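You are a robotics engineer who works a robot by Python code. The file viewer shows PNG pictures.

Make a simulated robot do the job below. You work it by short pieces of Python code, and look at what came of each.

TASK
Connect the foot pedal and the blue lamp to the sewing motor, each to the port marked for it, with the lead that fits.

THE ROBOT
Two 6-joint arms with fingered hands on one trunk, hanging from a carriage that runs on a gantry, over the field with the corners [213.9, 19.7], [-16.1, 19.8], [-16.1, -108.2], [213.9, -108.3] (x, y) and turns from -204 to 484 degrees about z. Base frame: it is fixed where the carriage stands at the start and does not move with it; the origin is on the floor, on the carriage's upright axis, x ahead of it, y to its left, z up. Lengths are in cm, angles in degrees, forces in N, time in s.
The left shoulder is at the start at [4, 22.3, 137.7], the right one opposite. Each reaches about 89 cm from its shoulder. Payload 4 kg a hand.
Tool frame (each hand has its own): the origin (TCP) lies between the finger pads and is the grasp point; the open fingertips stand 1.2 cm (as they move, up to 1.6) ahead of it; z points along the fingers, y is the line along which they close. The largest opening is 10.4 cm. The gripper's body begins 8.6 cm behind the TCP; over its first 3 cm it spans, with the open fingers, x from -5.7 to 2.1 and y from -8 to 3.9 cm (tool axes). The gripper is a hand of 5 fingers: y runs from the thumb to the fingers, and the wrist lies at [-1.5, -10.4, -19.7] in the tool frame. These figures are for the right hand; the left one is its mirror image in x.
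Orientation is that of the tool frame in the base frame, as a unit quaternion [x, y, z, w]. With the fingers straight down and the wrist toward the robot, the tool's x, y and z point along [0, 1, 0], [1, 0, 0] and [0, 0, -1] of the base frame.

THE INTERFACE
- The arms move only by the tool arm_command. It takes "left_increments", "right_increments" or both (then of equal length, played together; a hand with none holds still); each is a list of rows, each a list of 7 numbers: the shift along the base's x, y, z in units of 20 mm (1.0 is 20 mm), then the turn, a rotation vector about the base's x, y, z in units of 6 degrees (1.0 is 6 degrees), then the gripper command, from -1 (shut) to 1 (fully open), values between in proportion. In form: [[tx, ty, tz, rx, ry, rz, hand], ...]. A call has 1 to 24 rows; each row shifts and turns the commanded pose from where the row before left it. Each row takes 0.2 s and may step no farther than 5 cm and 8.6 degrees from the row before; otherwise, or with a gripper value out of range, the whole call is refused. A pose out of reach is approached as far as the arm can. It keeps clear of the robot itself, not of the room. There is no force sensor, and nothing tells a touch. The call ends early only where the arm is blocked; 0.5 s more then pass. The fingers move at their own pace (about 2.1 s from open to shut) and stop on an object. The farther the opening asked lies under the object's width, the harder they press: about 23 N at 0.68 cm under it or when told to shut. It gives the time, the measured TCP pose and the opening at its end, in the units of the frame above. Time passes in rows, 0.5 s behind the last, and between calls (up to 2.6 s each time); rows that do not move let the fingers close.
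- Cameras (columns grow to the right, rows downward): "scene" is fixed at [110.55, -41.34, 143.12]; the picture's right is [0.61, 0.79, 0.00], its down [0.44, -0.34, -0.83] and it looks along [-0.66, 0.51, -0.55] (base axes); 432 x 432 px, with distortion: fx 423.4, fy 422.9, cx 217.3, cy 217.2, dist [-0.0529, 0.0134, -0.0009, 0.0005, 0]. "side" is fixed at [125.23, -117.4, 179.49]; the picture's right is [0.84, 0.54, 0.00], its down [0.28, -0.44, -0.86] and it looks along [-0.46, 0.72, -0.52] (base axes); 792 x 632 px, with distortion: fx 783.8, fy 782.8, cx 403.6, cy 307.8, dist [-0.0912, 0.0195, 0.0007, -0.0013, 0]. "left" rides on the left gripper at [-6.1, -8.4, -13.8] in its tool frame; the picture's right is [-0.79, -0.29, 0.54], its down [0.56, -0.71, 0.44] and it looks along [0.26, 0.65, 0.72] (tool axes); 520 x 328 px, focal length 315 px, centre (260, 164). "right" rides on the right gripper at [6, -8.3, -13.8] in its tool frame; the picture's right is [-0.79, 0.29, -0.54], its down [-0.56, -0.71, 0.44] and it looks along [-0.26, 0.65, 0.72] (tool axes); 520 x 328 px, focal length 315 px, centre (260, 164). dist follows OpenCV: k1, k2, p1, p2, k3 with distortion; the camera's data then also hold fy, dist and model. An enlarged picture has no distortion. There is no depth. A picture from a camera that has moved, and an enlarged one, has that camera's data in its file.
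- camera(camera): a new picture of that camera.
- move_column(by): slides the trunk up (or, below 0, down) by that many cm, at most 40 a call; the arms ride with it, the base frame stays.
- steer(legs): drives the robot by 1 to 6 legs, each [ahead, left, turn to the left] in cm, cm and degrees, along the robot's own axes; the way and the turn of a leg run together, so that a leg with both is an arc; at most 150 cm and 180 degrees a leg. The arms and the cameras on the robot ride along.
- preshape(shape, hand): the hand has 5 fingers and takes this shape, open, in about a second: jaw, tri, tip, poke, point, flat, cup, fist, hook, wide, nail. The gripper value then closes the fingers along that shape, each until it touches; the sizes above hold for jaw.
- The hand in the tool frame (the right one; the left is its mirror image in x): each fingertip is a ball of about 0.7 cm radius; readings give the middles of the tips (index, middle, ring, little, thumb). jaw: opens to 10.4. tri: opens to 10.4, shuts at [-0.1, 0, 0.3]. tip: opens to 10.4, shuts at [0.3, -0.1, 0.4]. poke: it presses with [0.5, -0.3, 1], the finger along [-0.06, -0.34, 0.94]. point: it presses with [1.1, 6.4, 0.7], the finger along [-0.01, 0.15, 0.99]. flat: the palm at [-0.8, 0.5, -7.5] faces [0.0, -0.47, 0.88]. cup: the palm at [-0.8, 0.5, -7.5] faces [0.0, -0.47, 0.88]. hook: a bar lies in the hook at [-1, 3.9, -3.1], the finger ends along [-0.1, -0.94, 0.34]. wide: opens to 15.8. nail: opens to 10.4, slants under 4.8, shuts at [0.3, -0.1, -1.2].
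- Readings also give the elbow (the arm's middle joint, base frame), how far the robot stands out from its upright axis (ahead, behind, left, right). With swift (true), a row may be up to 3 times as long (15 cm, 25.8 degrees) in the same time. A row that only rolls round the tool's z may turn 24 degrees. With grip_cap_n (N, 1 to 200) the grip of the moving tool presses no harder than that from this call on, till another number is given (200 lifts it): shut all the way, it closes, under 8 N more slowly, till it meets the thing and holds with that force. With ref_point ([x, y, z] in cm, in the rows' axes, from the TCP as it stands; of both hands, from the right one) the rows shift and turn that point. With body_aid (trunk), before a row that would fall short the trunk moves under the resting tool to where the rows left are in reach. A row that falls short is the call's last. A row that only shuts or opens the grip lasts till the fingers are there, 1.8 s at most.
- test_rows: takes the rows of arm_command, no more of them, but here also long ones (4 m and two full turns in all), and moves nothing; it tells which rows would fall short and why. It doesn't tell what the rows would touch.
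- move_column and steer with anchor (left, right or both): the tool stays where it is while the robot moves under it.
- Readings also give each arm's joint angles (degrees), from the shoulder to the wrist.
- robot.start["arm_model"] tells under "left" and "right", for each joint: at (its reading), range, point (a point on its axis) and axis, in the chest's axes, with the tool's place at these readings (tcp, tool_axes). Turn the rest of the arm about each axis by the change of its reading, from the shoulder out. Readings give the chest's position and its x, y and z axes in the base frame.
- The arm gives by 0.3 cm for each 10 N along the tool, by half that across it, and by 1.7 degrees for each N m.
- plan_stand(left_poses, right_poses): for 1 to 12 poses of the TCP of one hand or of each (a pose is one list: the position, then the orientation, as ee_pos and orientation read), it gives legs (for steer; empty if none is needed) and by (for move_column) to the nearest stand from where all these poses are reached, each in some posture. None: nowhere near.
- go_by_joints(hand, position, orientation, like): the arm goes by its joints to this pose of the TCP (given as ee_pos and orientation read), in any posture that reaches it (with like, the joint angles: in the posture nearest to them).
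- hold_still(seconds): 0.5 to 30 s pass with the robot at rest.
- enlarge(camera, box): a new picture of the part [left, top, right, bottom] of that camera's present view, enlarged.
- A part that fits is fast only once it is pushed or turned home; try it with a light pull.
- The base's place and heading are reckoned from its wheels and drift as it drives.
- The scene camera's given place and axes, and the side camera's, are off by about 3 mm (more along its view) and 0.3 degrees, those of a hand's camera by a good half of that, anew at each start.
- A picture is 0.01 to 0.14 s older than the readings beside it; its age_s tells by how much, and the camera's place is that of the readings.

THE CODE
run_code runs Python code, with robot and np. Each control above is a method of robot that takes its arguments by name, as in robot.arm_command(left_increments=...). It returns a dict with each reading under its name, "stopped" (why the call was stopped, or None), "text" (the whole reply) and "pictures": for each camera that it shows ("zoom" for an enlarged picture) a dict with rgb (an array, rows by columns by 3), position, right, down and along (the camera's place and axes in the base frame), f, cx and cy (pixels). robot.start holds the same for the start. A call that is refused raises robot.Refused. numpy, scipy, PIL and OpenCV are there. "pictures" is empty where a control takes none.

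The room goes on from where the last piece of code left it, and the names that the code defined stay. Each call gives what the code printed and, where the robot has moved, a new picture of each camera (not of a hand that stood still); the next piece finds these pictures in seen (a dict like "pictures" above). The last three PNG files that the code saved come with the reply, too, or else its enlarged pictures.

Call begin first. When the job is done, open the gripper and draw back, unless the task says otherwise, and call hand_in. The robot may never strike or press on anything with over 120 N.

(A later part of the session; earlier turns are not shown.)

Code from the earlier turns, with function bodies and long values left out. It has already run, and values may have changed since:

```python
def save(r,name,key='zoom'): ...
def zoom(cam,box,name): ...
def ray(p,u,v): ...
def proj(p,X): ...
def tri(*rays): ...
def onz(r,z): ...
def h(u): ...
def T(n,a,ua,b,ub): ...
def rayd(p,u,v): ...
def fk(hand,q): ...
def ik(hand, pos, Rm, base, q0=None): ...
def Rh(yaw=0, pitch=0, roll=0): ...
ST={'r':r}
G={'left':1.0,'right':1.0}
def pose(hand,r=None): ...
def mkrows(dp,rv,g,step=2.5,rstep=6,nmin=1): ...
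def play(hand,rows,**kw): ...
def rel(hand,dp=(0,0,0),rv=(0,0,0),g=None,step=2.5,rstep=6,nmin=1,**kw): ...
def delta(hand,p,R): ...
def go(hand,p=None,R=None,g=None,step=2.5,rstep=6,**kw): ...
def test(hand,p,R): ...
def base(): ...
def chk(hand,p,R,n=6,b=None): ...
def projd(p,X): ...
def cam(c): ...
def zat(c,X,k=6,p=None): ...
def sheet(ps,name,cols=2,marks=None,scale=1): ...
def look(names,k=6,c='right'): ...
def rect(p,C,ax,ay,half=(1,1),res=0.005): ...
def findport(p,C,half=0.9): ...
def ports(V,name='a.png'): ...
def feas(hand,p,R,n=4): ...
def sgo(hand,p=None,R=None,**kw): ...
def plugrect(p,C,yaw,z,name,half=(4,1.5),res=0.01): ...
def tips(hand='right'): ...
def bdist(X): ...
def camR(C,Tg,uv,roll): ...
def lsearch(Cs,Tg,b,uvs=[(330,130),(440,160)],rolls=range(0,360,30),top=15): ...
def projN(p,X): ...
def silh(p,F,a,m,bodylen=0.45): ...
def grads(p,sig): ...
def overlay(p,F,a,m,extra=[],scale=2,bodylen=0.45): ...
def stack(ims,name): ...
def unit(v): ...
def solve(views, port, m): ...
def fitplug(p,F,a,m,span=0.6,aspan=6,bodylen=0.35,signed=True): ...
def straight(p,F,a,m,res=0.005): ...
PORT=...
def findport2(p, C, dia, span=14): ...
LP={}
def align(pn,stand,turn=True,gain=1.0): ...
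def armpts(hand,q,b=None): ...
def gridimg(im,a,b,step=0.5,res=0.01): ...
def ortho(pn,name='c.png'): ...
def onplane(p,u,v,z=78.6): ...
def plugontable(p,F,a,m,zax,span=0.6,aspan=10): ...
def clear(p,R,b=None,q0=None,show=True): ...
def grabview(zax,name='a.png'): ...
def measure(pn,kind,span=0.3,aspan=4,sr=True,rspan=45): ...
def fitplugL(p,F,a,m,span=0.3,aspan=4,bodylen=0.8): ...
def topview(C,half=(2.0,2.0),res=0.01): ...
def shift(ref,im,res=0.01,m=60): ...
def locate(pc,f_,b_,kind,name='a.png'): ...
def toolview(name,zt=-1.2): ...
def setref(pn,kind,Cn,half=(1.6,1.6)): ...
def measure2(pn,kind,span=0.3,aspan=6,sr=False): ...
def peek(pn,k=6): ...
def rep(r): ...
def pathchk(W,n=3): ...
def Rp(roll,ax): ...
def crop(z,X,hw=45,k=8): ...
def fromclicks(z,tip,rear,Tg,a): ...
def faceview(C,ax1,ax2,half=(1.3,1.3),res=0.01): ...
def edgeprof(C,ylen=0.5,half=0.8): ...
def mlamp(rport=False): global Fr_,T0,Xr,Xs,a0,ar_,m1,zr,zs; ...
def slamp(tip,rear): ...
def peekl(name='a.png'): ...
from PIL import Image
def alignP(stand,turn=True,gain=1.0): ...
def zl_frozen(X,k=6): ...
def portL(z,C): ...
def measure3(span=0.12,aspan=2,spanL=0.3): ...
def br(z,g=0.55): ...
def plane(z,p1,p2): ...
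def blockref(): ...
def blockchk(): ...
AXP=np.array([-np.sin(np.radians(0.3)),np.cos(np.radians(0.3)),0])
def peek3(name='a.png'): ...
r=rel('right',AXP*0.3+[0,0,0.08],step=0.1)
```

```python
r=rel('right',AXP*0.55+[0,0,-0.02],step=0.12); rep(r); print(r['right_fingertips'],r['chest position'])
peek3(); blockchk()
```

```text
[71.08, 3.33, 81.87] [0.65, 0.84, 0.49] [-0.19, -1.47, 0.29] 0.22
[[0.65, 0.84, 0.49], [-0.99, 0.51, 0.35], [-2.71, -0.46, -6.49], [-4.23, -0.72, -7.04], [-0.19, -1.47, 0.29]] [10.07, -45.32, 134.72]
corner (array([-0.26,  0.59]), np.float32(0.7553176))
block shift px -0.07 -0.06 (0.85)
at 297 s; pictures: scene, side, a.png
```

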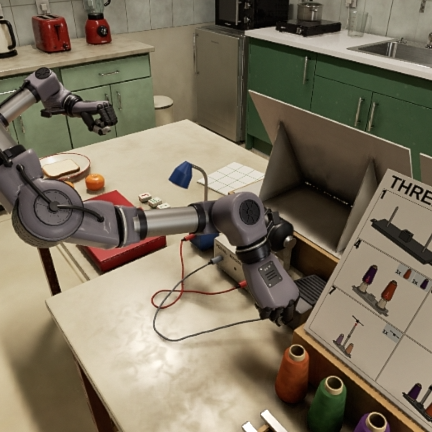

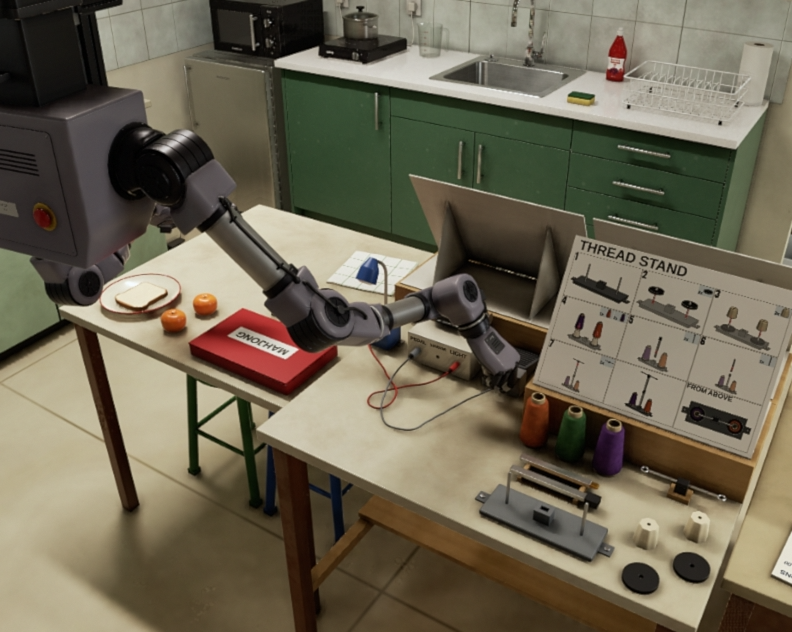

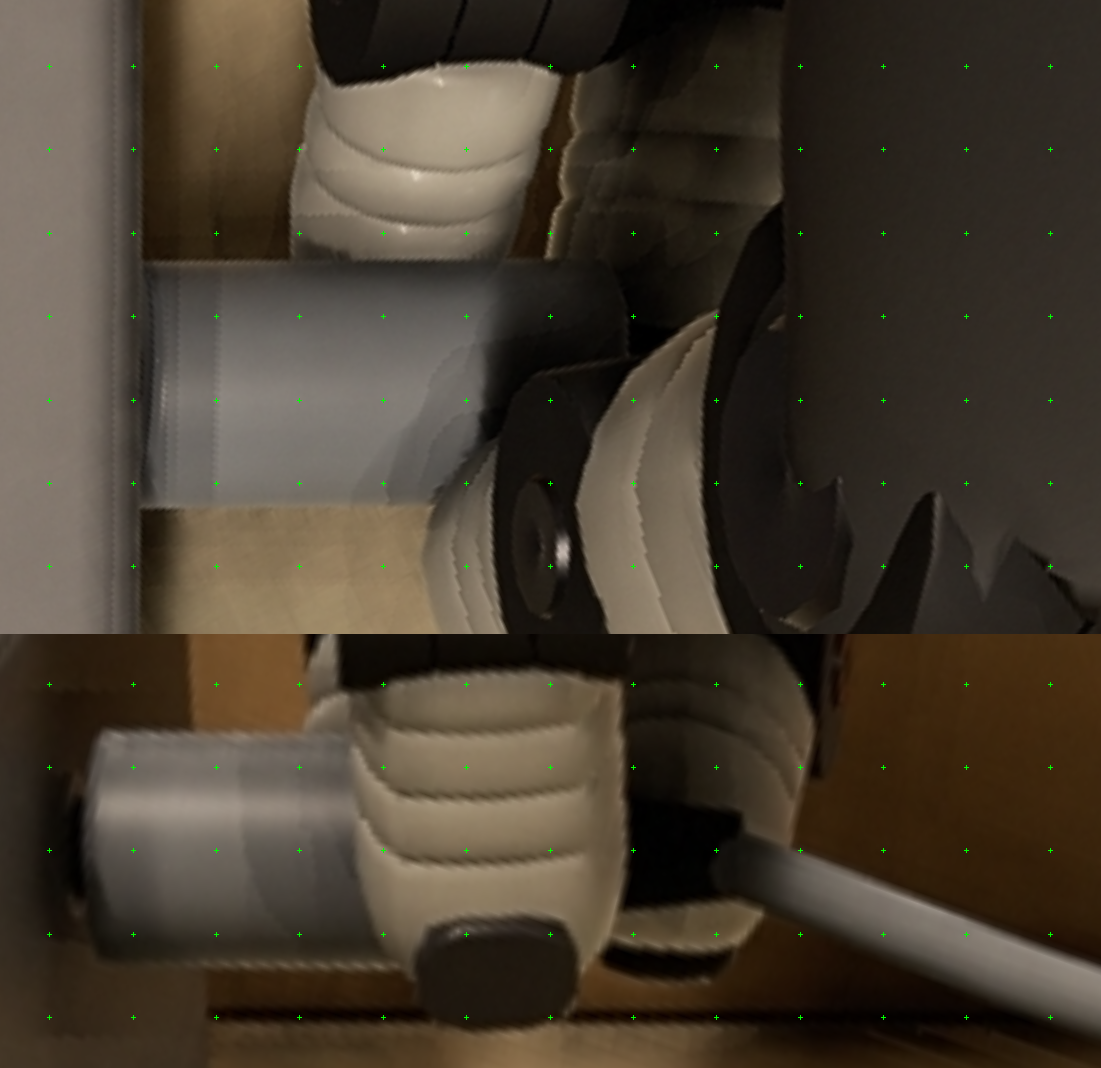

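```python
r=rel('right',AXP*0.25,step=0.1); rep(r); print(r['right_fingertips'],r['chest position'])
peek3(); blockchk()
z=zl_frozen(LP['mP']+[0,-1.5,0]); v=unit(LP['mP']-z['position']); n=unit(np.cross([0,1,0],v)); n*=-np.sign(n[2])
i2,A_,B_=rect(z,LP['mP']-np.array([0,2.5,0]),[0,-1,0],n,(3.3,1.3),0.006); gridimg(i2,A_,B_,res=0.006).save('b.png')
```

```text
[71.21, 3.64, 81.8] [0.65, 0.84, 0.49] [-0.19, -1.47, 0.29] 0.22
[[0.65, 0.84, 0.49], [-0.99, 0.51, 0.35], [-2.71, -0.46, -6.49], [-4.23, -0.72, -7.04], [-0.19, -1.47, 0.29]] [10.07, -45.33, 134.72]
corner (array([-0.18,  0.58]), np.float32(0.74965495))
block shift px -0.07 -0.07 (0.85)
at 298 s; pictures: scene, side, a.png, b.png
```

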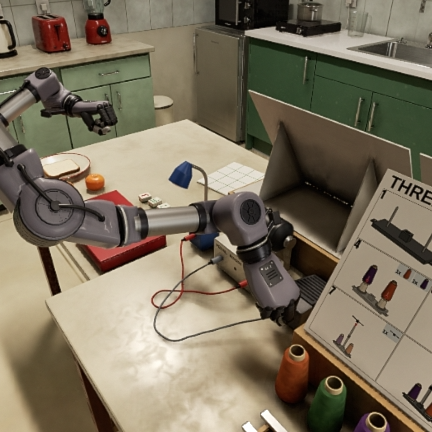

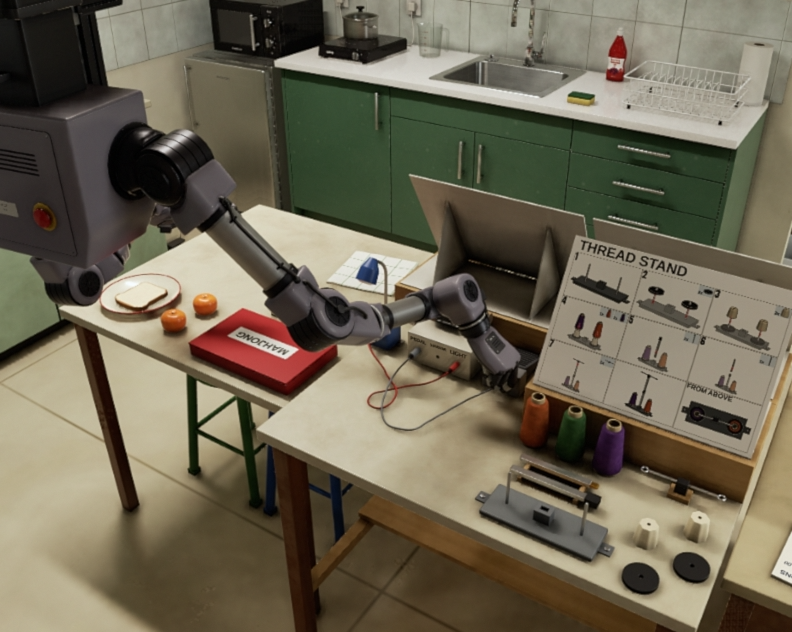

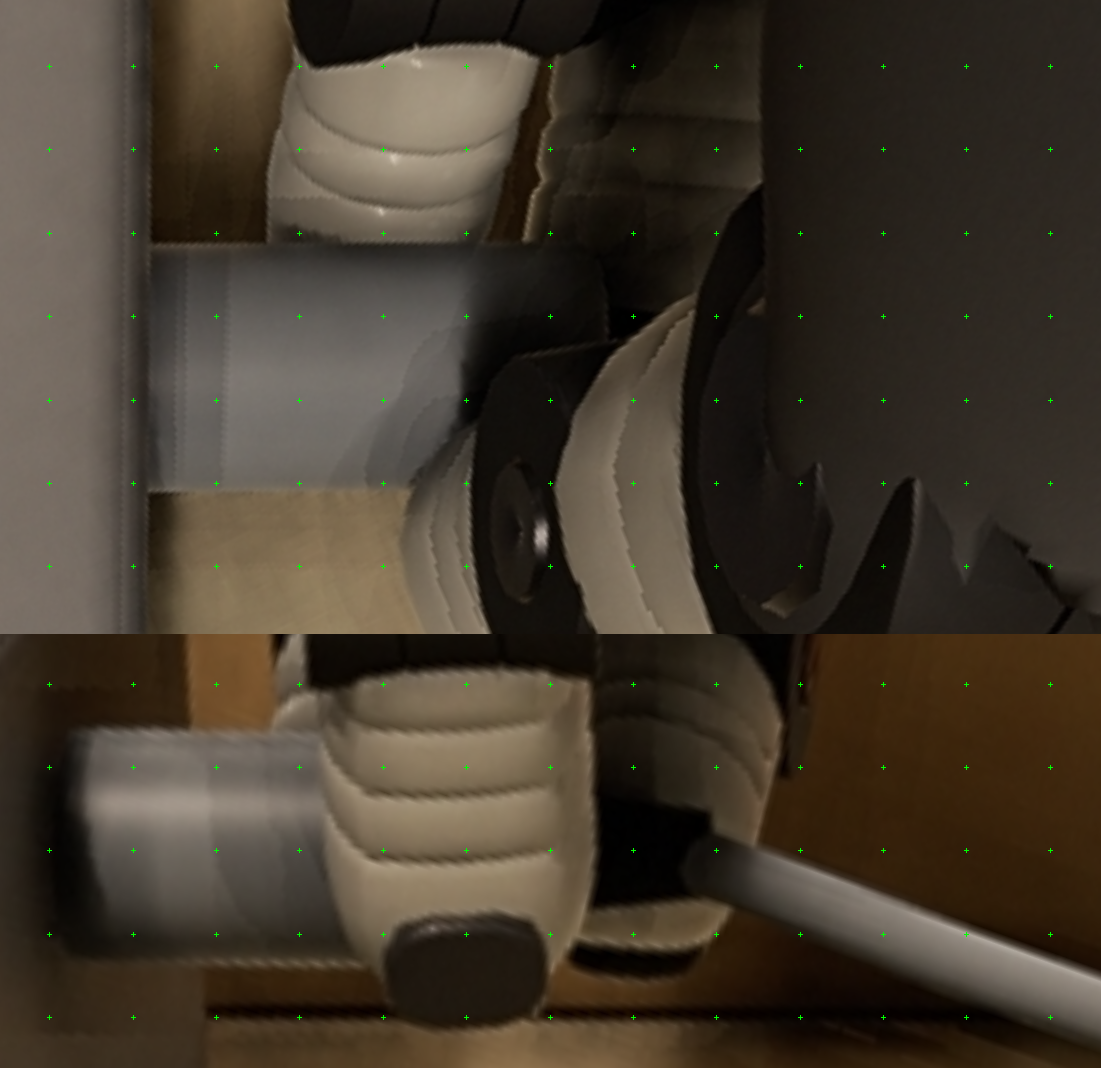

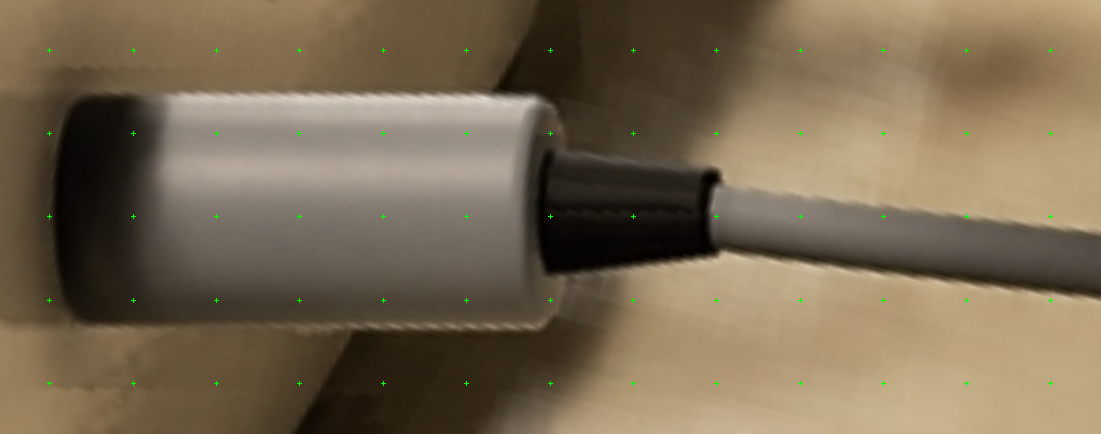

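```python
r=rel('right',AXP*0.18,step=0.09); rep(r); print(r['right_fingertips'],r['chest position'])
peek3(); blockchk()
```

```text
[71.21, 3.68, 81.79] [0.65, 0.84, 0.49] [-0.19, -1.47, 0.29] 0.22
[[0.65, 0.84, 0.49], [-0.99, 0.51, 0.35], [-2.71, -0.46, -6.49], [-4.23, -0.72, -7.04], [-0.19, -1.47, 0.29]] [10.1, -45.36, 134.72]
corner (array([-0.12,  0.54]), np.float32(0.75770706))
block shift px -0.07 -0.08 (0.81)
at 298 s; pictures: scene, side, a.png
```

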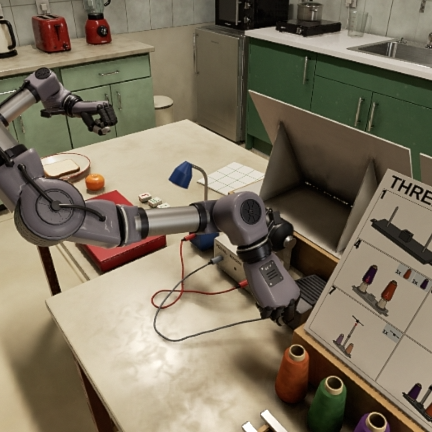

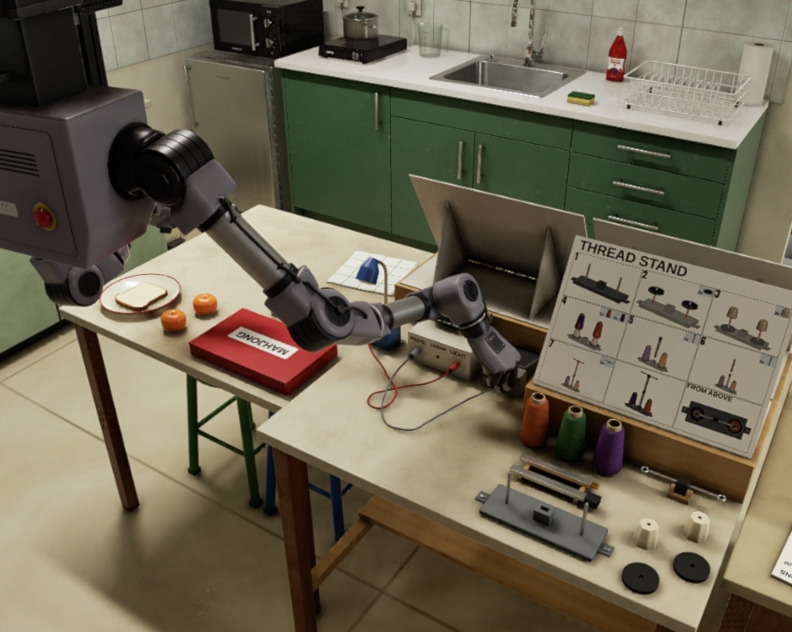

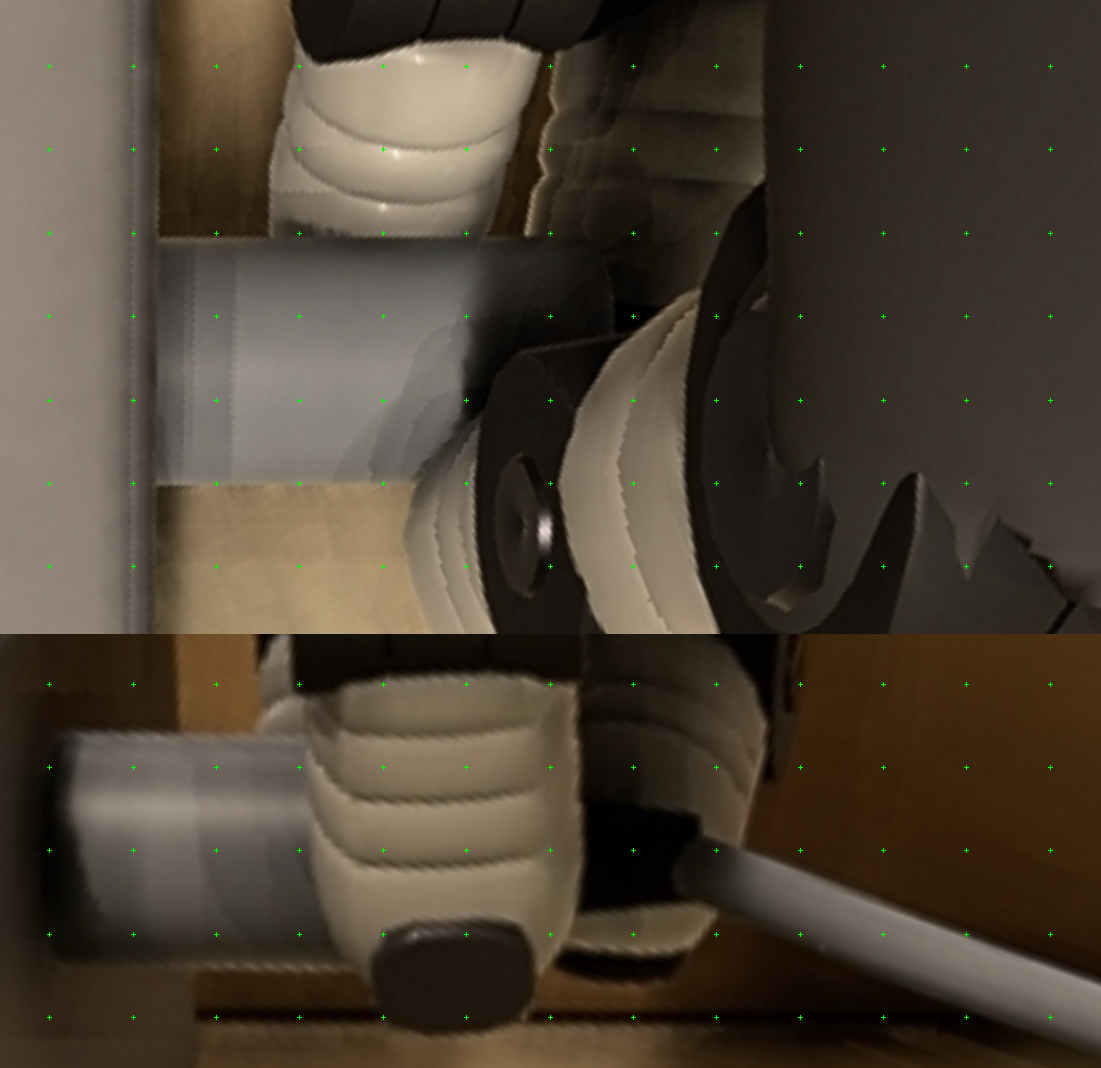

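```python
r=rel('right',-AXP*1.0,step=0.2); rep(r); print(r['chest position'])
peek3('b.png')
r=rel('right',-AXP*0.35,step=0.1); rep(r); print(r['chest position'])
peek3(); blockchk()
```

```text
[71.14, 3.5, 81.97] [0.65, 0.84, 0.49] [-0.19, -1.47, 0.29] 0.22
[10.25, -45.2, 134.8]
corner (array([-0.26,  0.58]), np.float32(0.76023567))
[71.08, 3.44, 82.05] [0.65, 0.84, 0.49] [-0.13, -1.54, 0.28] 0.22
[10.12, -45.14, 134.71]
corner (array([-0.27,  0.6 ]), np.float32(0.7111955))
block shift px -0.06 -0.08 (0.80)
at 301 s; pictures: scene, left, side, b.png, a.png
```

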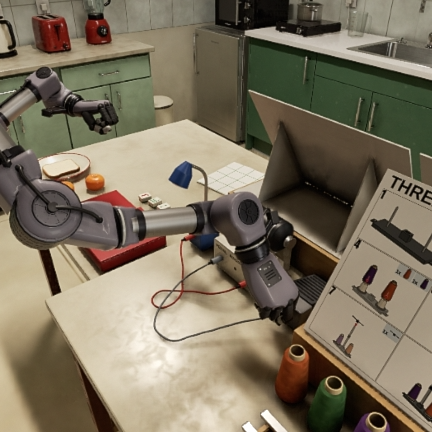

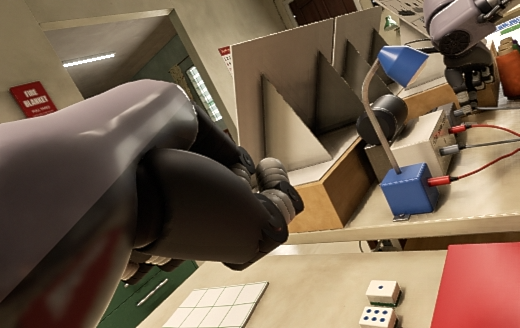

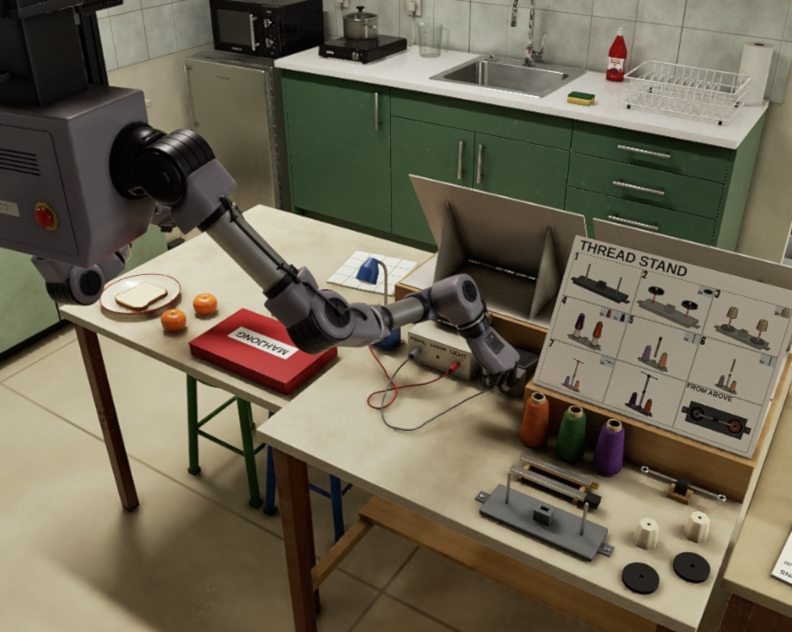

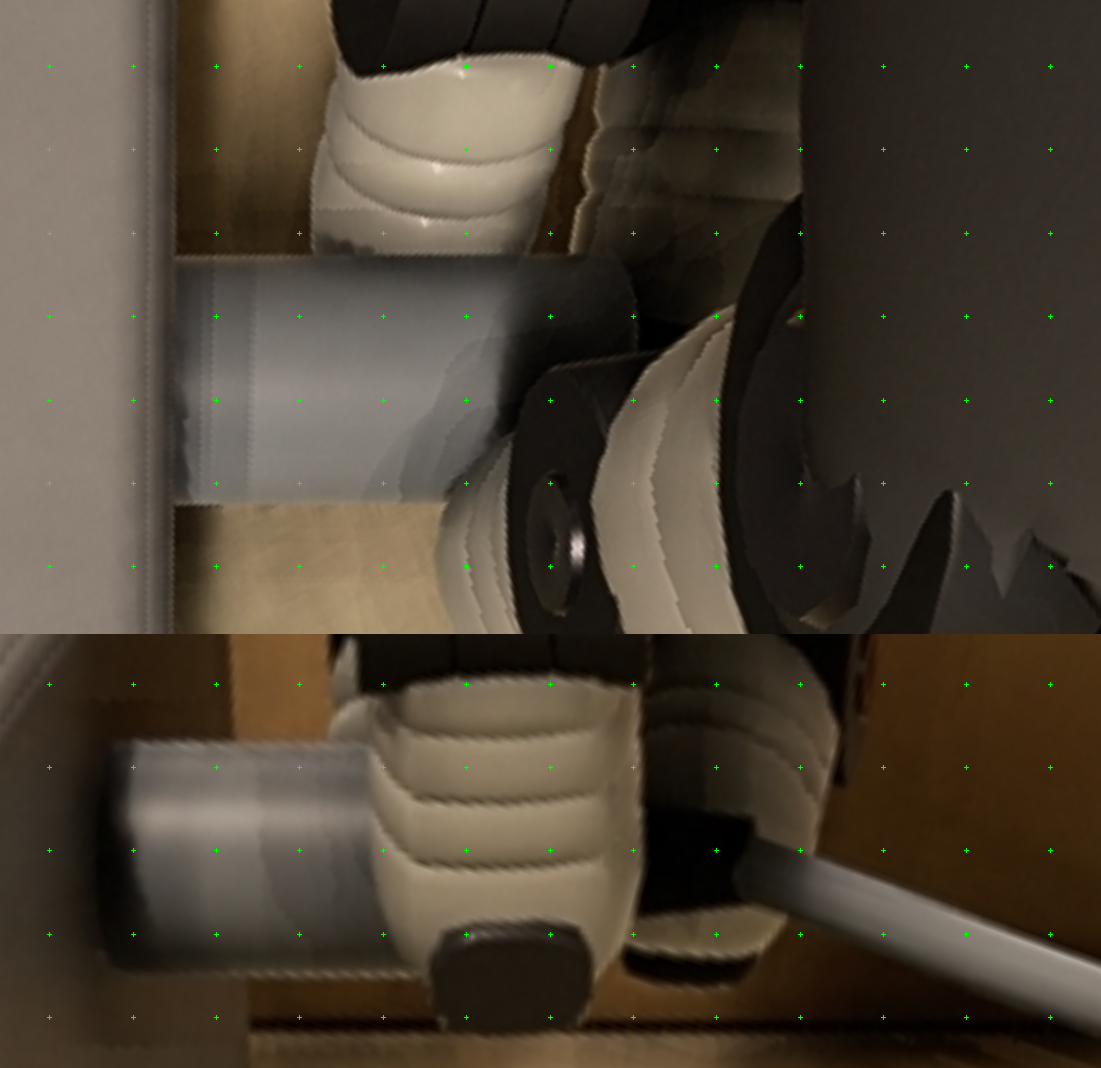

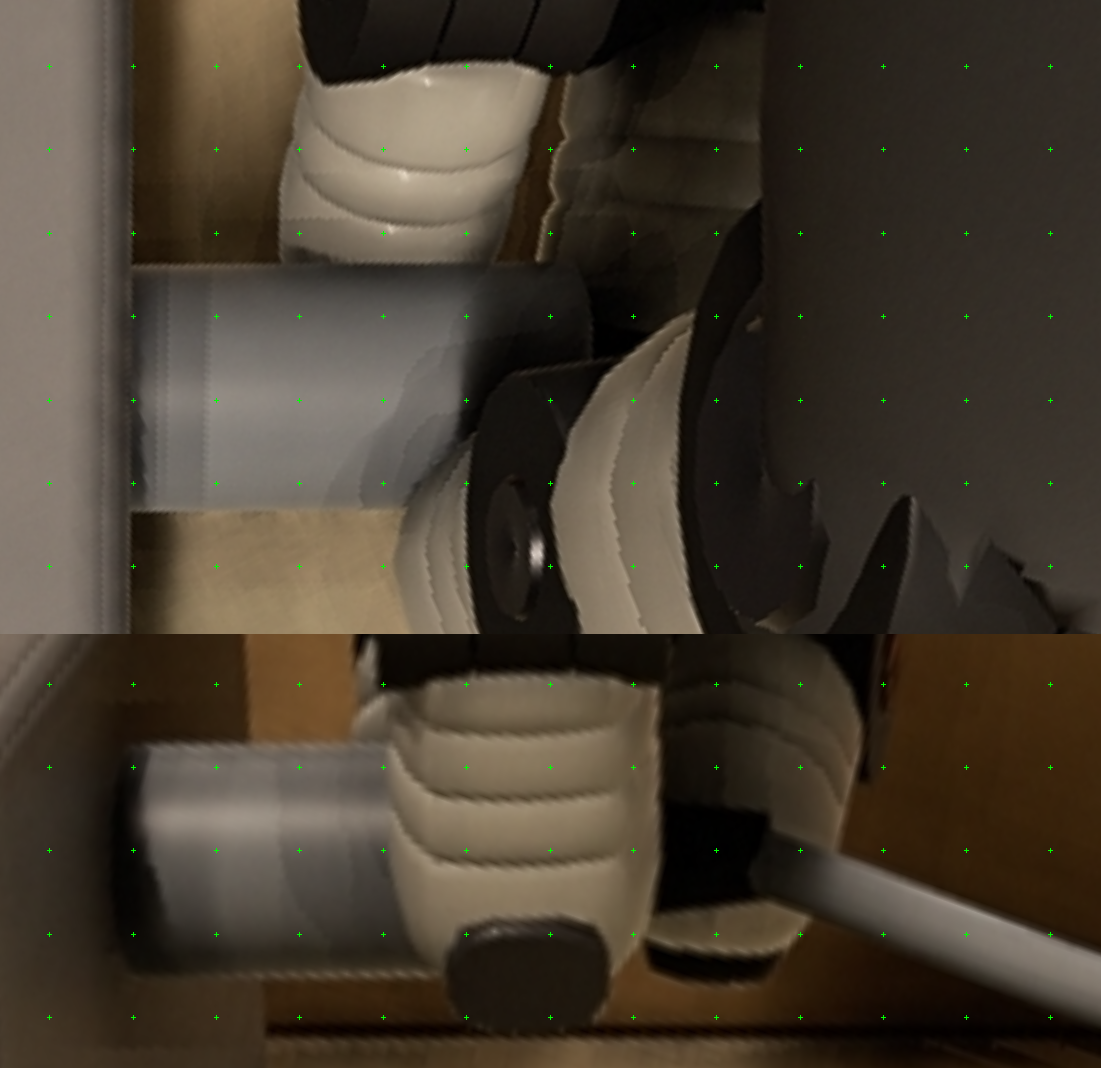

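```python
r=rel('right',-AXP*0.35,step=0.09); rep(r); print(r['chest position'])
peek3(); blockchk()
```

```text
[71.13, 2.99, 82.07] [0.65, 0.84, 0.49] [-0.13, -1.54, 0.28] 0.22
[10.12, -45.14, 134.71]
corner (array([-0.18,  0.3 ]), np.float32(0.7967187))
block shift px -0.06 -0.07 (0.78)
at 302 s; pictures: scene, right, side, a.png
```

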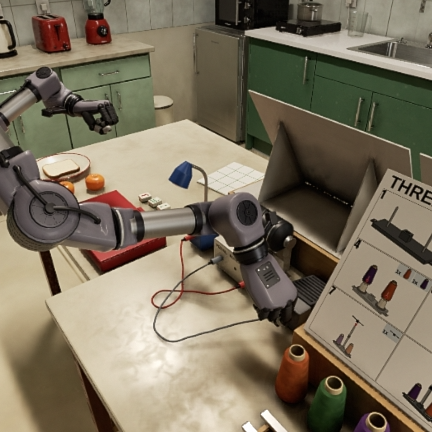

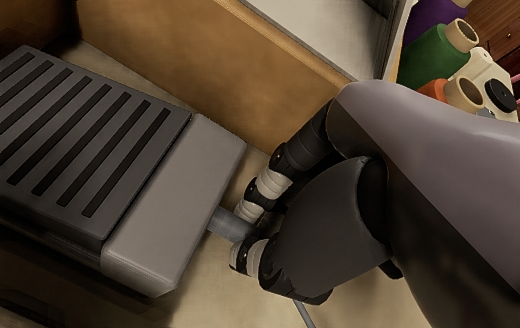

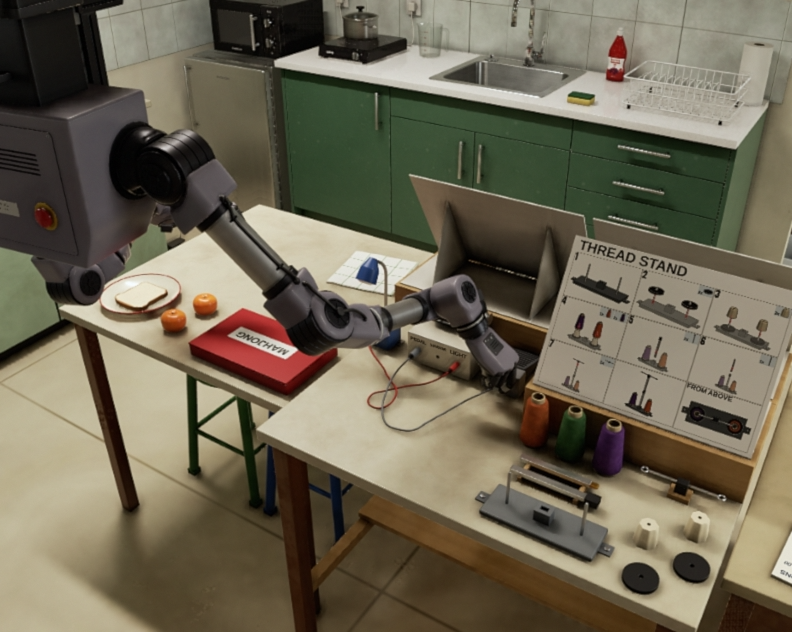

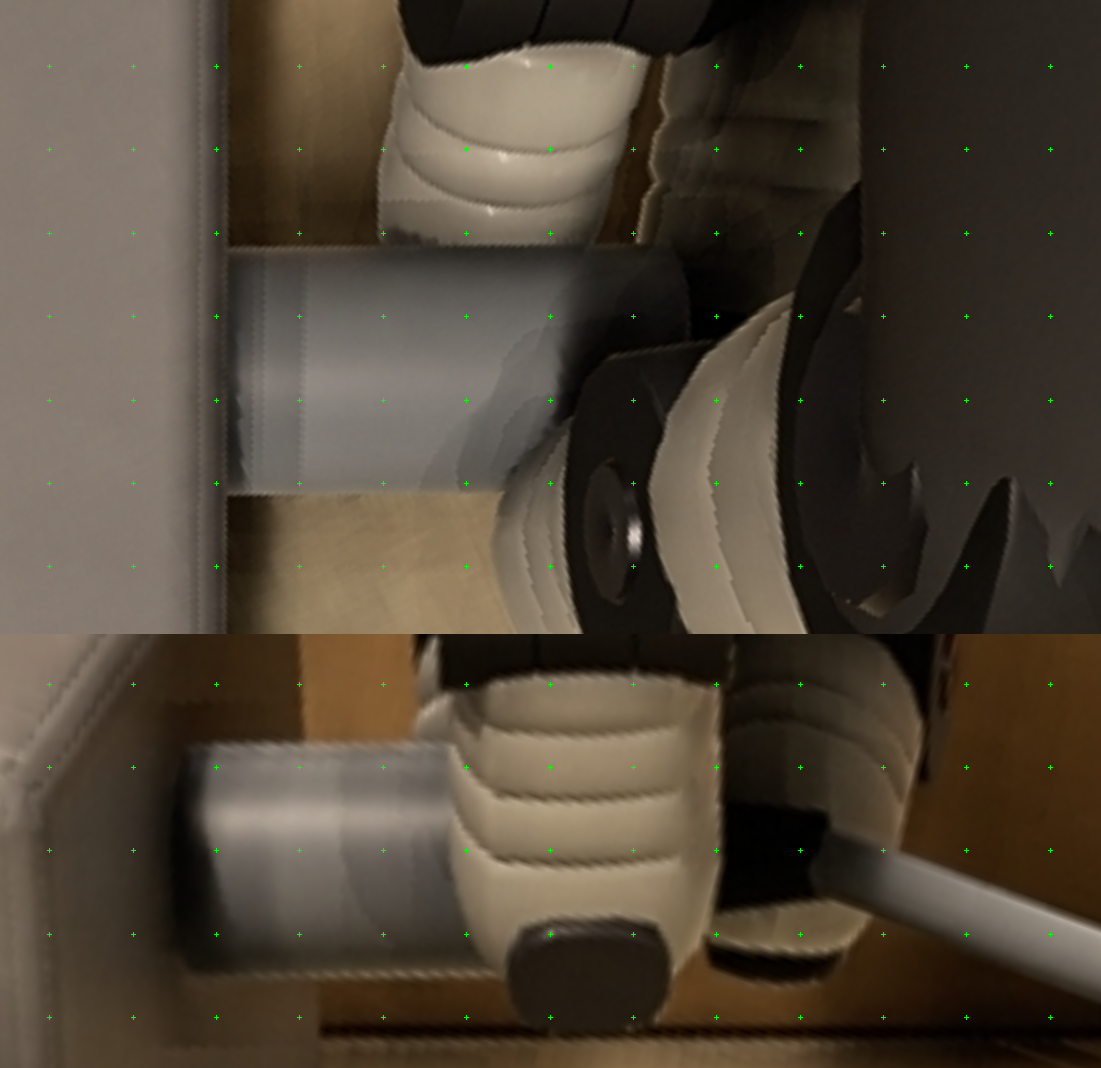

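```python
r=rel('right',AXP*0.08+[0,0,-0.08],nmin=1)
r=rel('right',(0,0,0),g=-0.45,nmin=4); rep(r)
peek3('b.png')
p,R=pose('right')
W_=[(p-R[:,2]*3.5+[0,-0.3,0],R),(p+[-0.5,-6,6],R)]
pathchk(W_,3)
r=go('right',W_[0][0],None,step=0.8)
r=go('right',W_[1][0],None,step=1.5); rep(r)
```

```text
[71.1, 2.99, 81.95] [0.67, 2.22, 0.42] [-0.08, -2.27, 0.25] 2.91
corner (array([-0.12,  0.3 ]), np.float32(0.83213675))
ik err 0.0 margin 39.0 lamp [11.2 11.6 12.1 12.7 13.7 15.1] other [4.3 4.2 4.  4.5 5.4 6.5]
right at [71.37, 2.31, 85.52] err [ 0.08  0.01 -0.11] [0. 0. 0.] w 2.91
right at [70.59, -2.98, 87.94] err [ 0.01 -0.03  0.01] [0. 0. 0.] w 2.91
[70.59, -2.98, 87.94] [0.67, 2.22, 0.42] [-0.08, -2.27, 0.25] 2.91
at 307 s; pictures: scene, right, side, b.png
```

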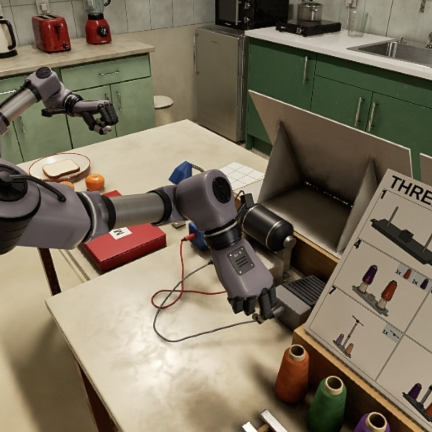

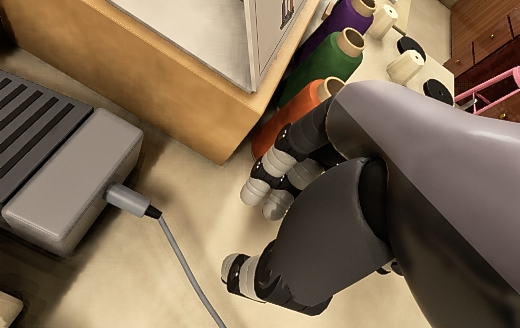

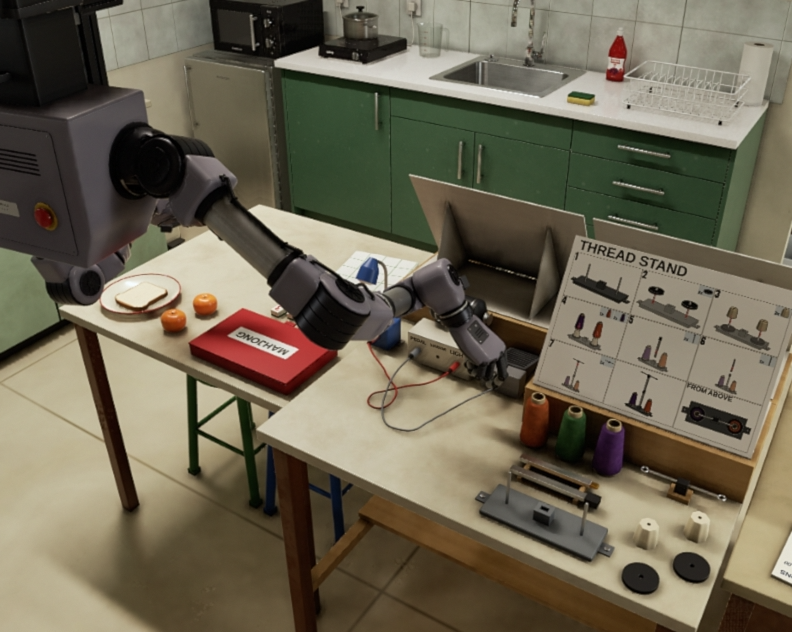

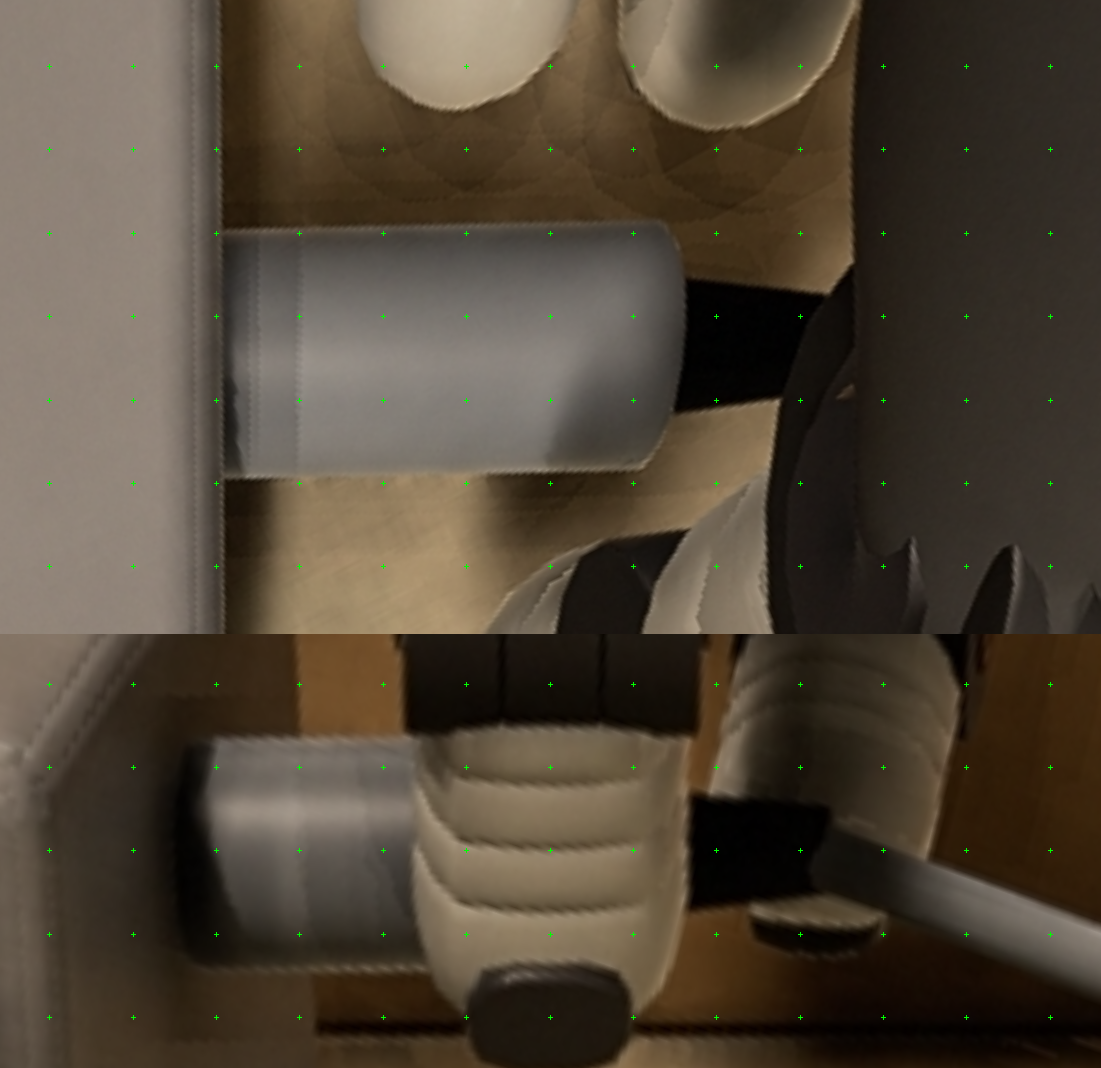

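```python
pc=cam('right'); pl=cam('left'); print(PORT)
ims=[]
for k_ in PORT:
    if k_ not in ('mP','mL','ped') and 'l' not in k_.lower(): continue
    X=PORT[k_]+np.array([0,0,-0.15]); z=zat('left',X+[0,-1.5,0],6,pl); v=unit(X-z['position']); n=unit(np.cross([0,1,0],v)); n*=-np.sign(n[2])
    i2,A_,B_=rect(z,X-np.array([0,1.6,0]),[0,-1,0],n,(3.3,1.4),0.008); ims.append(Image.fromarray(i2)); print(k_)
stack(ims,'a.png')
sheet([zat('right',PORT['ped']+[0,-1.0,0],5,pc)],'b.png',scale=2)
```

```text
{'mP': array([50.5 ,  5.7 , 81.45]), 'mL': array([60.5 ,  5.7 , 81.45]), 'lamp': array([39.5 ,  5.75, 81.45]), 'ped': array([71.1,  5.3, 81.6])}
mP
mL
lamp
ped
at 307 s; pictures: a.png, b.png
```

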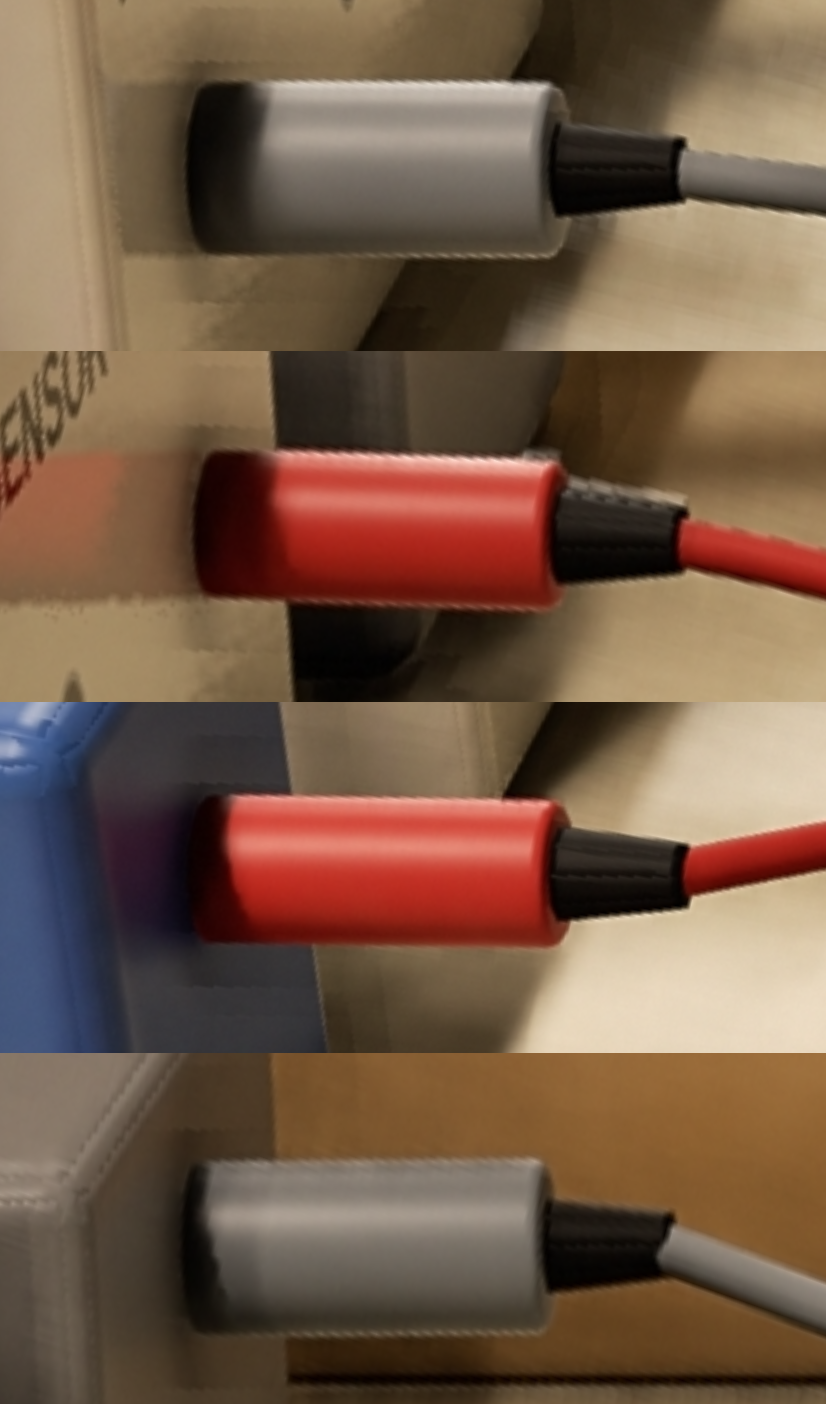

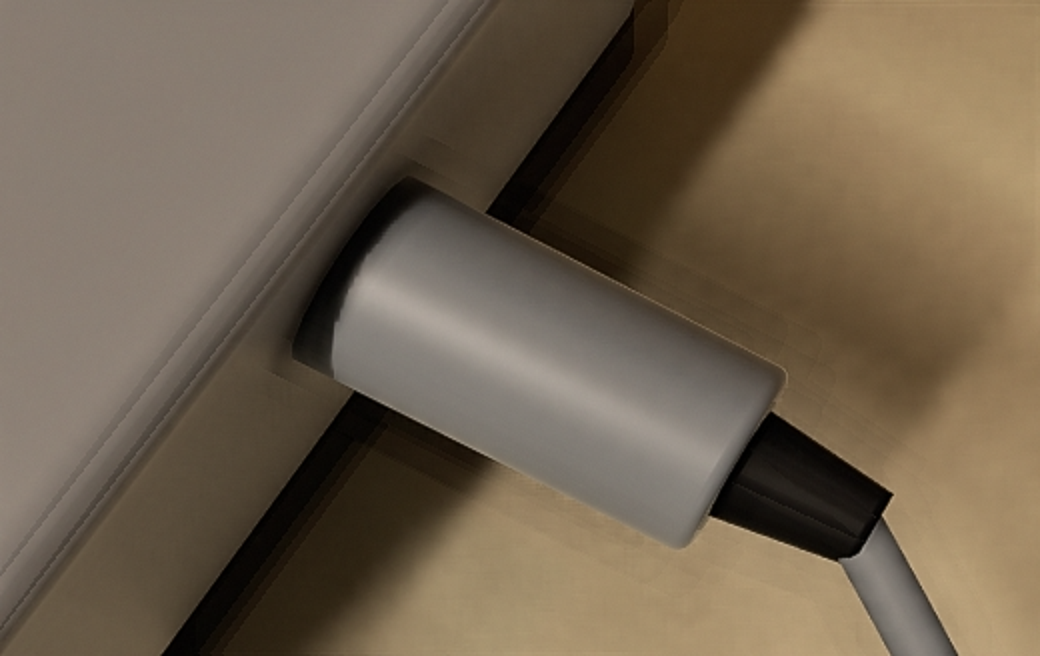

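```python
r=robot.move_column(by=14); print(r['stopped'],r['right_ee_pos'],r['left_ee_pos'])
r=robot.steer(legs=[[-22,0,0]]); ST['r']=r; print(r['stopped'],r['right_ee_pos'],r['left_ee_pos'])
ST['r']=robot.preshape(shape='jaw',hand='right'); G['right']=1
ST['r']=robot.preshape(shape='jaw',hand='left'); G['left']=1
ST['r']=robot.hold_still(seconds=3); print(ST['r']['right_gripper_width'],ST['r']['left_gripper_width'])
s0=robot.start['pictures']
a=cam('scene'); b=cam('side')
sheet([s0['scene'],a],'a.png',scale=2)
sheet([s0['side'],b],'b.png')
sheet([zat('side',[56,-4,82],4,b),zat('scene',[56,-4,82],2.2,a)],'c.png')
```

```text
None [70.59, -3.12, 101.8] [4.71, 2.59, 111.02]
None [73.98, -24.72, 101.94] [7.97, -19.21, 110.99]
10.3 9.73
at 318 s; pictures: scene, right, left, side, a.png, b.png, c.png
```

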